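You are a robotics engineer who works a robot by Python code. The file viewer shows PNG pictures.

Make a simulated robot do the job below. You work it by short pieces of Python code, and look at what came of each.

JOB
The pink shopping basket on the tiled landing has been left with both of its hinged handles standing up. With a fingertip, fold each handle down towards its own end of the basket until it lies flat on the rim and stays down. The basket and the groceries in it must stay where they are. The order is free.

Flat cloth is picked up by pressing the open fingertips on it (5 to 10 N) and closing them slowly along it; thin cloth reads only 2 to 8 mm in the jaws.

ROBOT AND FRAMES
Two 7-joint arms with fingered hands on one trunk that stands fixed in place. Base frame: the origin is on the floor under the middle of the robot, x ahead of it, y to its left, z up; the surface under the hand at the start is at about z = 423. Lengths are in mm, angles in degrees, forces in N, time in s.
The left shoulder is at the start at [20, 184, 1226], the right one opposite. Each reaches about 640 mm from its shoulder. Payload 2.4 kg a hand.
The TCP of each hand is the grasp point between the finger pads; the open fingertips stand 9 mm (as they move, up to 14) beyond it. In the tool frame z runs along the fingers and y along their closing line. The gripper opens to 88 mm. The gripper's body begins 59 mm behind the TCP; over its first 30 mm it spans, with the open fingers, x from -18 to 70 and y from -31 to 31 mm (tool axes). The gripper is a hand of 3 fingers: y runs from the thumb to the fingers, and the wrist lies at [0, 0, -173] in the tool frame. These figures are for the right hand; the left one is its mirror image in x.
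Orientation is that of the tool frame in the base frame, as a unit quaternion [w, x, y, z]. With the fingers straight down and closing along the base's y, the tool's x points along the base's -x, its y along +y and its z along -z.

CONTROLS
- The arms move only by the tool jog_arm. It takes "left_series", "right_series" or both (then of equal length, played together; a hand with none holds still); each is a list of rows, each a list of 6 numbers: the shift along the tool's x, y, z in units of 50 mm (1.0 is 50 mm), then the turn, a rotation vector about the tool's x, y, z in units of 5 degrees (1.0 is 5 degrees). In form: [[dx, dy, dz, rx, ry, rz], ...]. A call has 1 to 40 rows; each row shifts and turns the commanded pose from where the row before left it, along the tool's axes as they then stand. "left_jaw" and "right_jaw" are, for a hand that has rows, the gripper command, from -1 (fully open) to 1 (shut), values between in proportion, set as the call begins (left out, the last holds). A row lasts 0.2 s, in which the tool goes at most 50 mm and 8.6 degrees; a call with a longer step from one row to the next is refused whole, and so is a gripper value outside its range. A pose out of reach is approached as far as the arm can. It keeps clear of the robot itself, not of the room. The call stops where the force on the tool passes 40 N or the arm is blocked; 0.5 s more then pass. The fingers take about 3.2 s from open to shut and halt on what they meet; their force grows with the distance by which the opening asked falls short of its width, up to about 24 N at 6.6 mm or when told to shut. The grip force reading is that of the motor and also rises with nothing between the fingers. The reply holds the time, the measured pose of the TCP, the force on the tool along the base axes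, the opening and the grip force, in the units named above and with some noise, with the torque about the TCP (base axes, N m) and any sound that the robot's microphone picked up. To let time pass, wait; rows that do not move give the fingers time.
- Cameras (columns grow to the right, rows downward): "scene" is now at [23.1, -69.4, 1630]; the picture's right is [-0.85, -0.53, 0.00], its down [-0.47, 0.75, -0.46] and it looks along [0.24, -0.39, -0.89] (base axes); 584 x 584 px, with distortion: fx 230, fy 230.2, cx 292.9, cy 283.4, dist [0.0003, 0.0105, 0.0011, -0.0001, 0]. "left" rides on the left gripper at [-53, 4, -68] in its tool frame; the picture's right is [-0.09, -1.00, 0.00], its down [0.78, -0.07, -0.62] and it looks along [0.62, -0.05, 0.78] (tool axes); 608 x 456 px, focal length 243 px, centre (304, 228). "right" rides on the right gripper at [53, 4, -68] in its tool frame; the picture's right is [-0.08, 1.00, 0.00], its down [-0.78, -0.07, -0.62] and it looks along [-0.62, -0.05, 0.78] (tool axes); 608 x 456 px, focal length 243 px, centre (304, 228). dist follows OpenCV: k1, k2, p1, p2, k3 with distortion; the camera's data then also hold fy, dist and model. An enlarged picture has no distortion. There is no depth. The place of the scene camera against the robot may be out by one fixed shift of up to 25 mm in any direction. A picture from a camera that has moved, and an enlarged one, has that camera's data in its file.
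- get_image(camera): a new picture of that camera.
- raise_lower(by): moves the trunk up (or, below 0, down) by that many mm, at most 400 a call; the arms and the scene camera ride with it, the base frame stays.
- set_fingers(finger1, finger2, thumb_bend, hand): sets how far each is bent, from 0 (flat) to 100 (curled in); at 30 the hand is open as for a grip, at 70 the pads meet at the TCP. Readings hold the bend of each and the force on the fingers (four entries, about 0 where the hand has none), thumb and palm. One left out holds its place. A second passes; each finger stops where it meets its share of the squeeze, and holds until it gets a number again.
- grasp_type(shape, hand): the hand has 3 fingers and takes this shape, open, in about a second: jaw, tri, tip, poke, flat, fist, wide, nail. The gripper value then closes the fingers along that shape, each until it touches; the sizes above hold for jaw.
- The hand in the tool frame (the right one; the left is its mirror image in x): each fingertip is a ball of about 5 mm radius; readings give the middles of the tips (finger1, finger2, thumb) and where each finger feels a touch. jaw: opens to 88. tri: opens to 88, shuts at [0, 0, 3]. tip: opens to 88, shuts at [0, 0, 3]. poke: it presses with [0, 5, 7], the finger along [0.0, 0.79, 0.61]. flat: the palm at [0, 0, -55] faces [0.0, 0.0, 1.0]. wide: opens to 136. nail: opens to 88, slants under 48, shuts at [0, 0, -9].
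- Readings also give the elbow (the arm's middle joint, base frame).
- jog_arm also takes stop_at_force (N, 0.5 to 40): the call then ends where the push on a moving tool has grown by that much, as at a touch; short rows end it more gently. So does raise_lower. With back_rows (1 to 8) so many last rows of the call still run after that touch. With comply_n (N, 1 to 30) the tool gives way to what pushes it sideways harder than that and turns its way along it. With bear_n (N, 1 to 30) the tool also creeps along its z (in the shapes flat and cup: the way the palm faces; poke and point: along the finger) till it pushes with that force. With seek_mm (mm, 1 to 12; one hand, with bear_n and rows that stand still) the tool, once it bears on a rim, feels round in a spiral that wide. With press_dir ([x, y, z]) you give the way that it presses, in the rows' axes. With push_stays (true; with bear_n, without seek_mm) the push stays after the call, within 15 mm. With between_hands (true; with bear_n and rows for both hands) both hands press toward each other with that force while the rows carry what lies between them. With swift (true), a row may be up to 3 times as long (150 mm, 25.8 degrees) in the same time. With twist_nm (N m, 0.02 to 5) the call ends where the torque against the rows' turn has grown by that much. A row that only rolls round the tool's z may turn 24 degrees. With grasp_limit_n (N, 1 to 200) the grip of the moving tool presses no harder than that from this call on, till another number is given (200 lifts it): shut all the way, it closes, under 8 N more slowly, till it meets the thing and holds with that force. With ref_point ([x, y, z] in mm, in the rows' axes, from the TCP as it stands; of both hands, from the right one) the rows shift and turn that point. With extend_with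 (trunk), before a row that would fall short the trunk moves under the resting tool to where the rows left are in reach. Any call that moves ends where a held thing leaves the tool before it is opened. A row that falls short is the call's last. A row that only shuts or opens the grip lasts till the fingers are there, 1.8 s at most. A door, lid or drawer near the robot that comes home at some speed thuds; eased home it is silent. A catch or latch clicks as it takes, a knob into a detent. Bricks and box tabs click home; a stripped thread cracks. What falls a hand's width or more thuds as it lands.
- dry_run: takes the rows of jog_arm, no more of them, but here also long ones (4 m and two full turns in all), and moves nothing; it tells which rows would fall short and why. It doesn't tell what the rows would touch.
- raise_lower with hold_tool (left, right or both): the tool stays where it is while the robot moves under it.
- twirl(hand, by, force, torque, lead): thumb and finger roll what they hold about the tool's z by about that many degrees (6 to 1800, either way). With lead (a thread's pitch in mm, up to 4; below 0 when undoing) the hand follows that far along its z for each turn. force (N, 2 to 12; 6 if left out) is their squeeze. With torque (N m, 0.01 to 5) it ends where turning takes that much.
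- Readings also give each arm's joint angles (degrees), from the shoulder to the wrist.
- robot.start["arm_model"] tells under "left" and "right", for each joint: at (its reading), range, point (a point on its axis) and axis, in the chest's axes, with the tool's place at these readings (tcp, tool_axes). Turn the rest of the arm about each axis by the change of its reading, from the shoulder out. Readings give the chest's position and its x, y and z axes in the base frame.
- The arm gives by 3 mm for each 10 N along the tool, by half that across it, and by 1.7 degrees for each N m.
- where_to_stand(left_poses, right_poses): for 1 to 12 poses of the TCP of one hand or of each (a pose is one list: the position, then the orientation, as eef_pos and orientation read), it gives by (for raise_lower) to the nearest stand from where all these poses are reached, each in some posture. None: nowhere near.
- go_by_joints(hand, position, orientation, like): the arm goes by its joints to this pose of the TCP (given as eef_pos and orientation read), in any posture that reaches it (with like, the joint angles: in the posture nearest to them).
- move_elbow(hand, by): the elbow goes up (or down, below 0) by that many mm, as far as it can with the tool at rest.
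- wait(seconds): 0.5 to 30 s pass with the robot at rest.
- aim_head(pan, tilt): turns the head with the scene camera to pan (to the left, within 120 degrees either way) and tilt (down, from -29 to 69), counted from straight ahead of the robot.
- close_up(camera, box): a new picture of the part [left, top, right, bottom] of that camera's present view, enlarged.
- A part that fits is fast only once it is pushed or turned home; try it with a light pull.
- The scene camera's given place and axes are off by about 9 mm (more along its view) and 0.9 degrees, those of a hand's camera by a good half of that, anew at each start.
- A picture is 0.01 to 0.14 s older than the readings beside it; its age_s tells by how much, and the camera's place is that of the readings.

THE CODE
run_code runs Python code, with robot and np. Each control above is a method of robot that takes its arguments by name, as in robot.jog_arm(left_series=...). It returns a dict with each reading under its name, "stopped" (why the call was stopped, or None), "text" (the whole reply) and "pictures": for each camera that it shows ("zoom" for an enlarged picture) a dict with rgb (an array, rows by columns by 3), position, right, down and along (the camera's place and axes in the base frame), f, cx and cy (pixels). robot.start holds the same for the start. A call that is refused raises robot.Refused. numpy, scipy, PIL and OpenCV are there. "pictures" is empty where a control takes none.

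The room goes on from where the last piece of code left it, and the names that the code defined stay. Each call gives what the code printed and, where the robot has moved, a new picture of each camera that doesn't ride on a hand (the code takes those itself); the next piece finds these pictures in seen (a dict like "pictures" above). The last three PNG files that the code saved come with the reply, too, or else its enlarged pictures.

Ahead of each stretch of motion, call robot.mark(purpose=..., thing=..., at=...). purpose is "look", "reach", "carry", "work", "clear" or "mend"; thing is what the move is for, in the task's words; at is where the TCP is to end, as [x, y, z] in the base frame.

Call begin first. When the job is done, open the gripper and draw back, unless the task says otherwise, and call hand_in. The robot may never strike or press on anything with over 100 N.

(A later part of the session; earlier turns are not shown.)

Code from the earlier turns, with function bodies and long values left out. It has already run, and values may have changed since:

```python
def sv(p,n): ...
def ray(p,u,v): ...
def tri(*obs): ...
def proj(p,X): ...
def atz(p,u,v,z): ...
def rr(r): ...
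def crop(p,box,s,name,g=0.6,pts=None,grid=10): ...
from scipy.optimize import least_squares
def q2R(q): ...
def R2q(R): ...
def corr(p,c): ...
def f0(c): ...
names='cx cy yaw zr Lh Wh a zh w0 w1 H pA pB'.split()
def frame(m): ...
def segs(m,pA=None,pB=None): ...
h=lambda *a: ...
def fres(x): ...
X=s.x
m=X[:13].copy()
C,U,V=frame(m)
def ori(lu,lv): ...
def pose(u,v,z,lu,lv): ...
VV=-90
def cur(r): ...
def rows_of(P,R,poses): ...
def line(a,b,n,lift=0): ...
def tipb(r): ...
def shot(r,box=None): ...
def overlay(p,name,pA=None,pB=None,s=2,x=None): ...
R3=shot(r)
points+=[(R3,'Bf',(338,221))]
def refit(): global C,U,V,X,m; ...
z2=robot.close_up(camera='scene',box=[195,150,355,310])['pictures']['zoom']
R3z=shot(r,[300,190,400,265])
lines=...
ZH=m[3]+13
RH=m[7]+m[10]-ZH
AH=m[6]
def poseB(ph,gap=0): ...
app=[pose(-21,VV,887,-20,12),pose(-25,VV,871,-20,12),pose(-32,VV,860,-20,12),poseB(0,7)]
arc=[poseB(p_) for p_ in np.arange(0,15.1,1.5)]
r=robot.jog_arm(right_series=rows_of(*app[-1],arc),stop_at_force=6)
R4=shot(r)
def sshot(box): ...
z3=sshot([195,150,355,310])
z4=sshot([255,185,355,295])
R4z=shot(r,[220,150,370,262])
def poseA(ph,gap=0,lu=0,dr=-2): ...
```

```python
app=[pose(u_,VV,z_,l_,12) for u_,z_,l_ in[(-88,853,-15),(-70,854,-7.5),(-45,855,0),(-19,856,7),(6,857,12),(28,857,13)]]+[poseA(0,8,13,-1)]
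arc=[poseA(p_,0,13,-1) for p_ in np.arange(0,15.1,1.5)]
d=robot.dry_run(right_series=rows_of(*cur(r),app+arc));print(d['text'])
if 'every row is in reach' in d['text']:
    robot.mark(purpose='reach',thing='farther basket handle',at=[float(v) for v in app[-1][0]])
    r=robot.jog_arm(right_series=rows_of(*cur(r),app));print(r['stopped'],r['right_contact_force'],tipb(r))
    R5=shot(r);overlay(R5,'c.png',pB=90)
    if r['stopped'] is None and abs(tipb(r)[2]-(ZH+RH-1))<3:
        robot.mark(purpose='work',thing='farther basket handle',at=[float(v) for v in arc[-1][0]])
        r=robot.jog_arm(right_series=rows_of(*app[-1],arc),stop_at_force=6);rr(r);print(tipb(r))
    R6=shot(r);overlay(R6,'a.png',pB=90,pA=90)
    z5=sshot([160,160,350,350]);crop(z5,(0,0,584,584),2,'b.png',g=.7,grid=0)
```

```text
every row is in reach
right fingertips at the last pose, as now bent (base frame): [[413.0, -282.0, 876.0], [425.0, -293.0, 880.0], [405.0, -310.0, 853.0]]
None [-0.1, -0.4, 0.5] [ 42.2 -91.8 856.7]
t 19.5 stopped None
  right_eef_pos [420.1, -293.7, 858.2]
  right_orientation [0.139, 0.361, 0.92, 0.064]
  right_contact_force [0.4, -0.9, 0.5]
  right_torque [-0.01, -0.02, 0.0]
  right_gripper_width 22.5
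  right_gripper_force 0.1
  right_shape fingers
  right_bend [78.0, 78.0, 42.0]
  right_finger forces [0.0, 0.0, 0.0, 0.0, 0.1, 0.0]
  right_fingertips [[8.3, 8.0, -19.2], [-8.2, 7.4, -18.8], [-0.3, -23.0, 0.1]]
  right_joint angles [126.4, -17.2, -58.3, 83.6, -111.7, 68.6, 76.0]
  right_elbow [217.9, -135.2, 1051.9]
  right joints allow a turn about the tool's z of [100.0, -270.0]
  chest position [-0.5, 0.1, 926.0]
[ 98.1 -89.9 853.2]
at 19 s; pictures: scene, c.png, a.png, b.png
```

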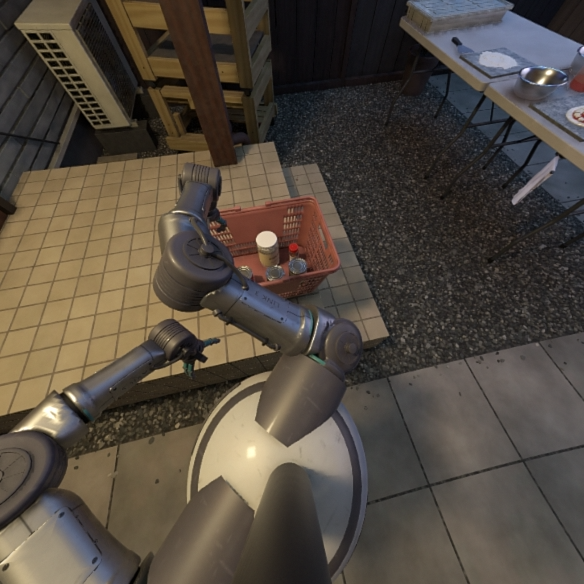

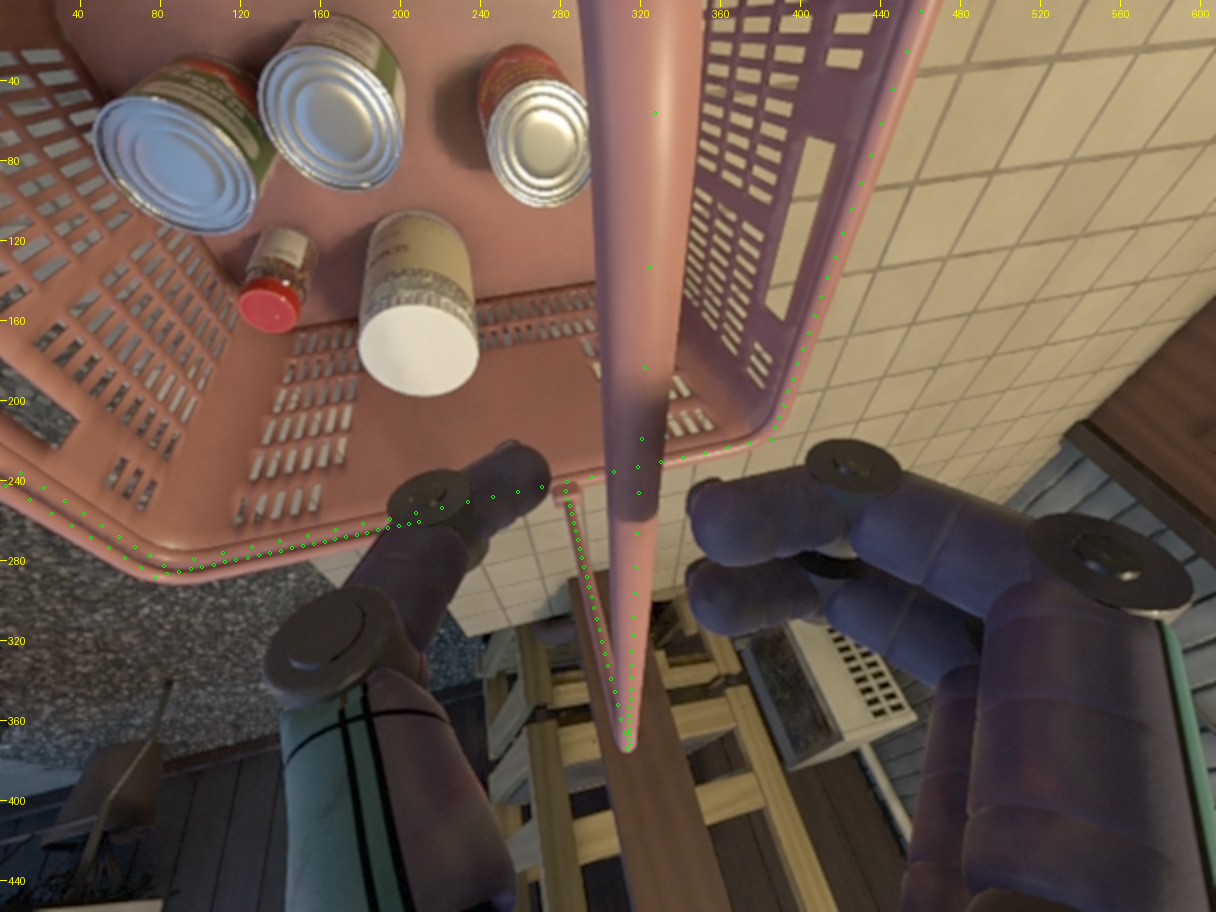

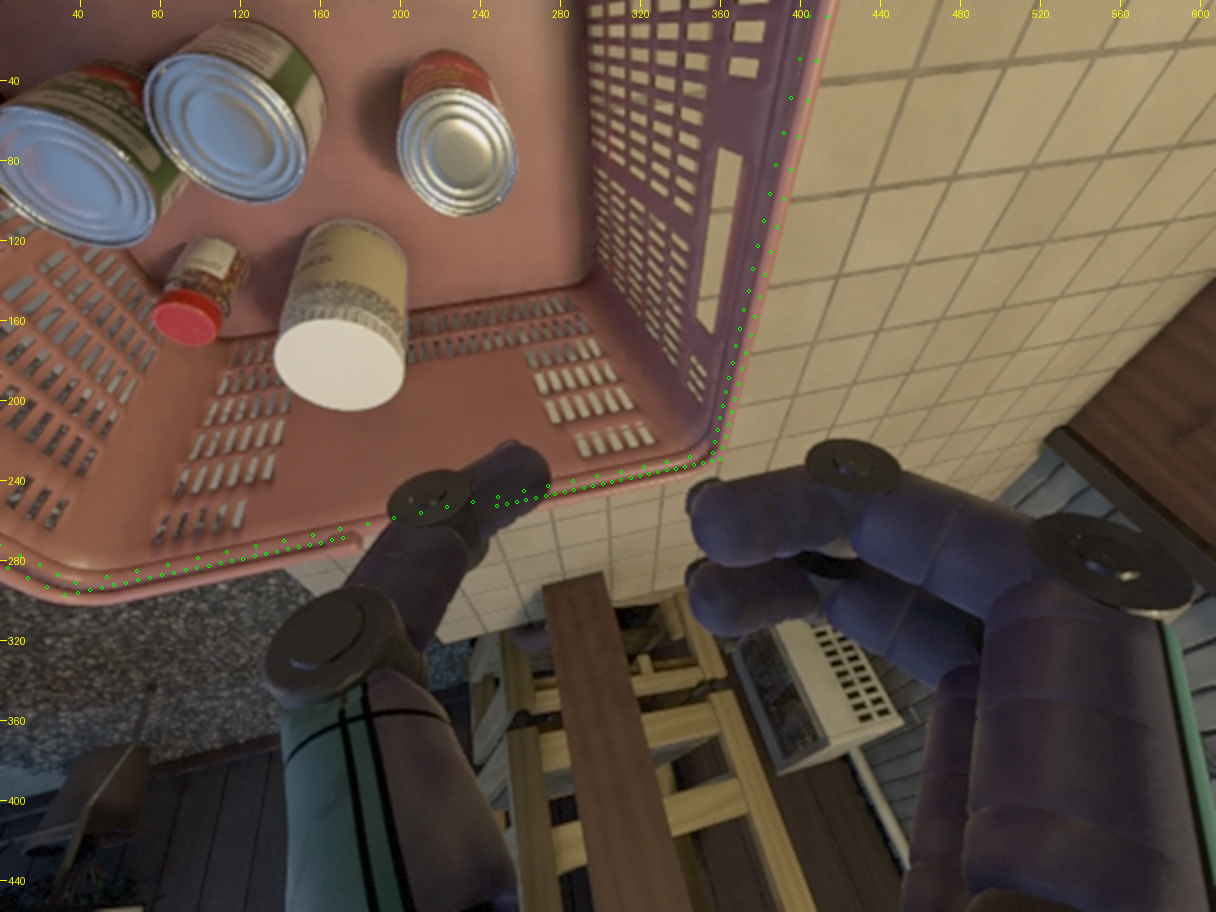

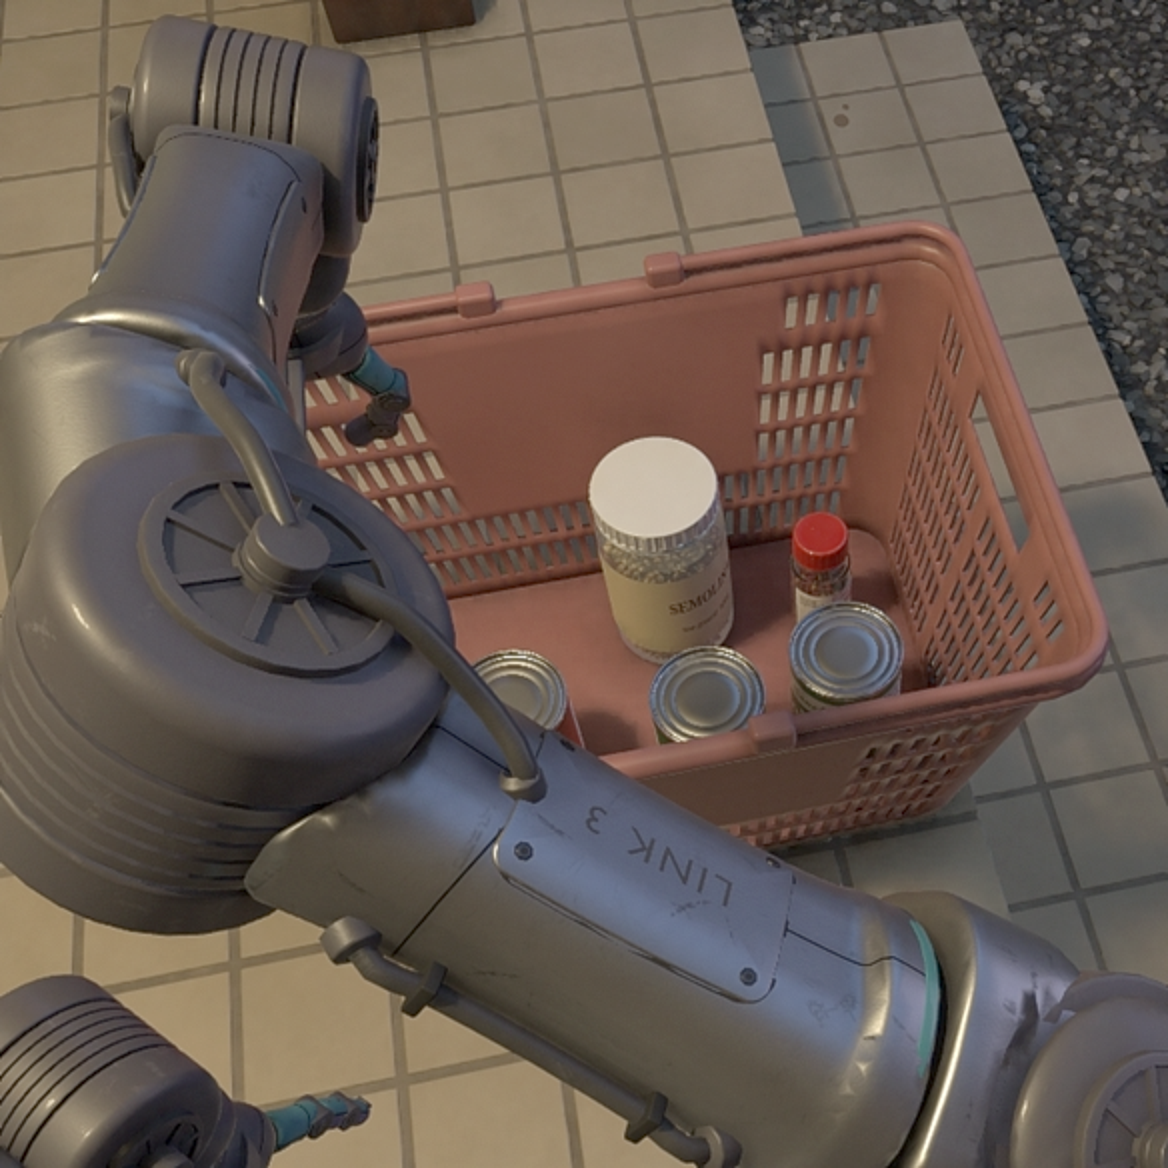

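```python
P=cur(r)[0]
robot.mark(purpose='clear',thing='shopping basket',at=[float(P[0]),float(P[1]),float(P[2]+150)])
r=robot.grasp_type(shape='jaw',hand='right')
r=robot.raise_lower(by=150);rr(r)
R7=shot(r);overlay(R7,'a.png',pA=90,pB=90)
R7z=shot(r,[190,100,360,228]);crop(R7z,(0,0,608,456),2,'b.png',g=.7,grid=0)
Lz=robot.close_up(camera='left',box=[380,0,608,260])['pictures']['zoom'];crop(Lz,(0,0,608,456),2,'c.png',g=.7,grid=0)
```

```text
t 22.8 stopped None
  right_eef_pos [420.0, -291.2, 1006.9]
  right_orientation [0.139, 0.362, 0.919, 0.064]
  right_contact_force [0.7, 0.5, -0.2]
  right_torque [-0.04, 0.03, -0.04]
  right_gripper_width 87.8
  right_gripper_force 0.1
  right_shape jaw
  right_bend [29.0, 29.0, 26.0]
  right_finger forces [0.0, 0.0, 0.0, 0.1, 0.1, 0.0]
  right_fingertips [[7.7, 49.6, 4.3], [-7.8, 50.1, 4.2], [0.3, -50.4, 3.1]]
  right_joint angles [127.0, -16.9, -57.1, 83.8, -112.7, 67.6, 76.3]
  right_elbow [216.5, -134.1, 1207.9]
  chest position [0.5, 0.0, 1075.6]
at 23 s; pictures: scene, a.png, b.png, c.png
```

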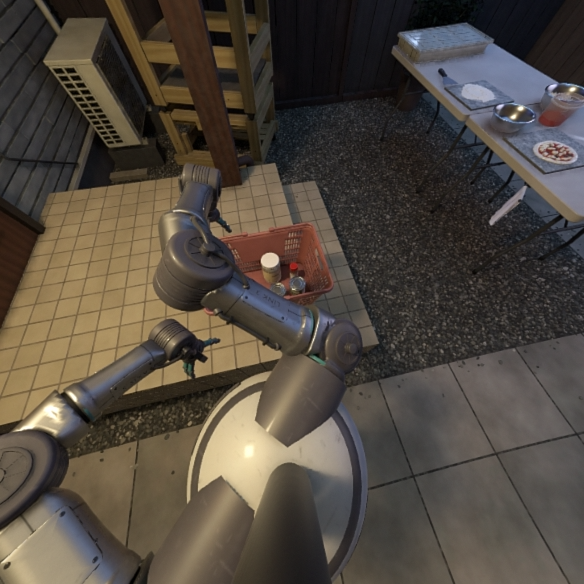

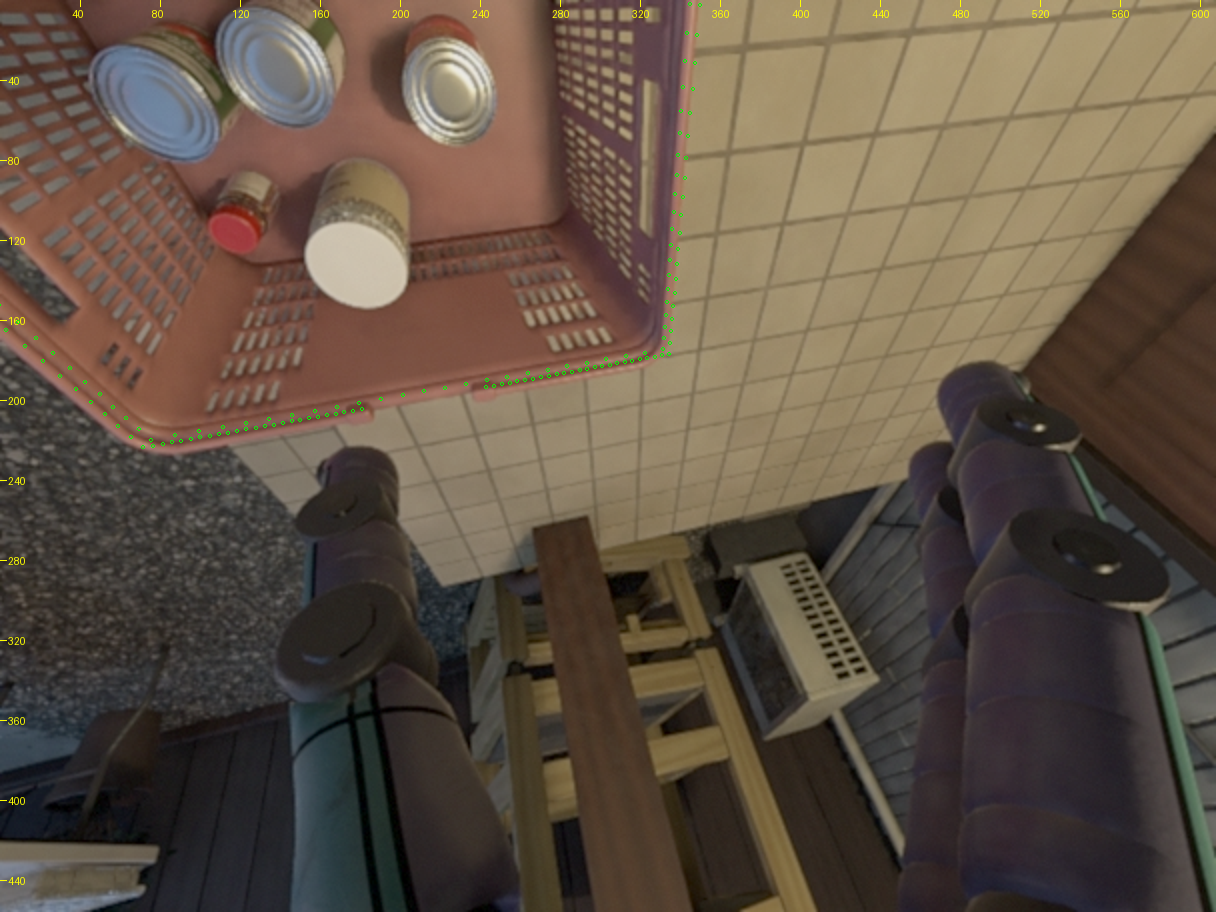

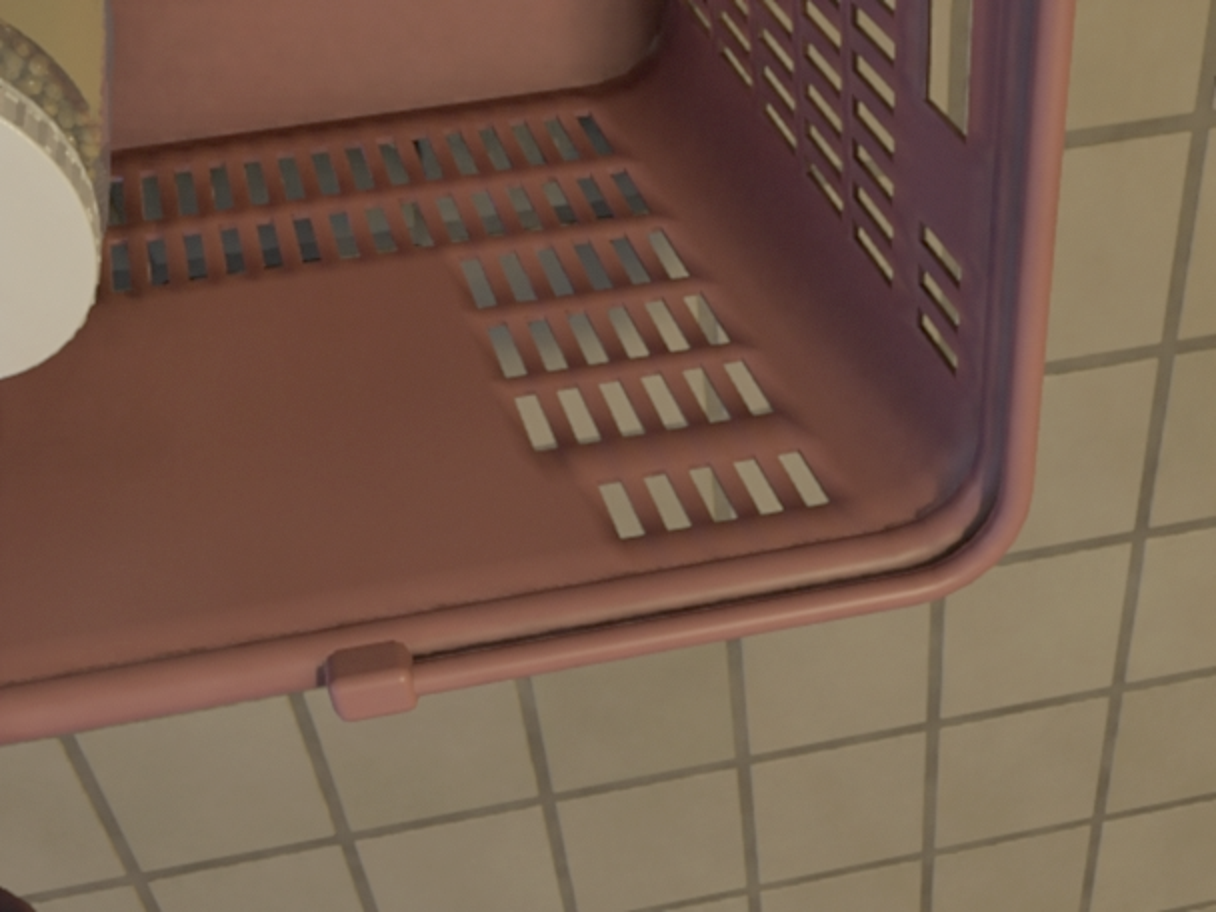

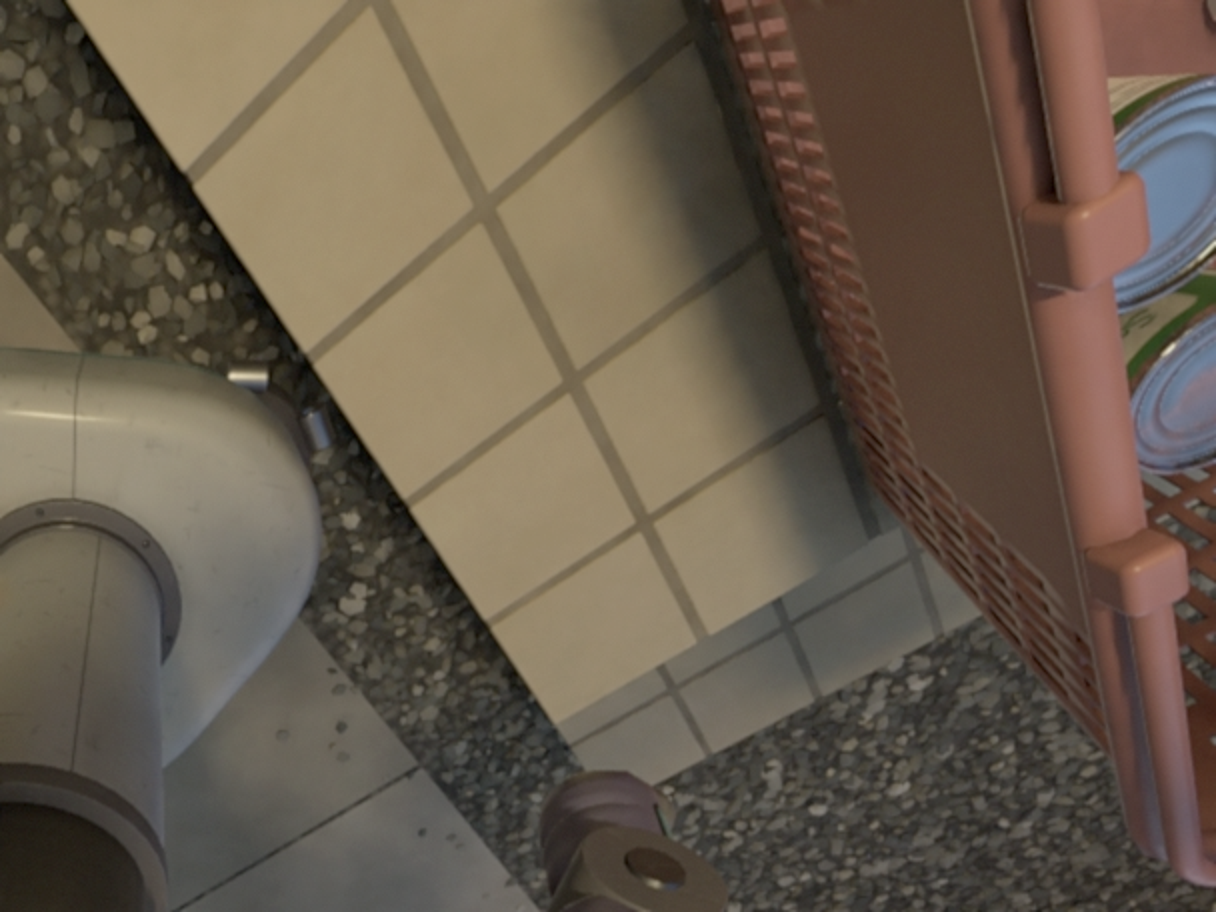

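Request:
hand_in()

```text
Handed in.
```

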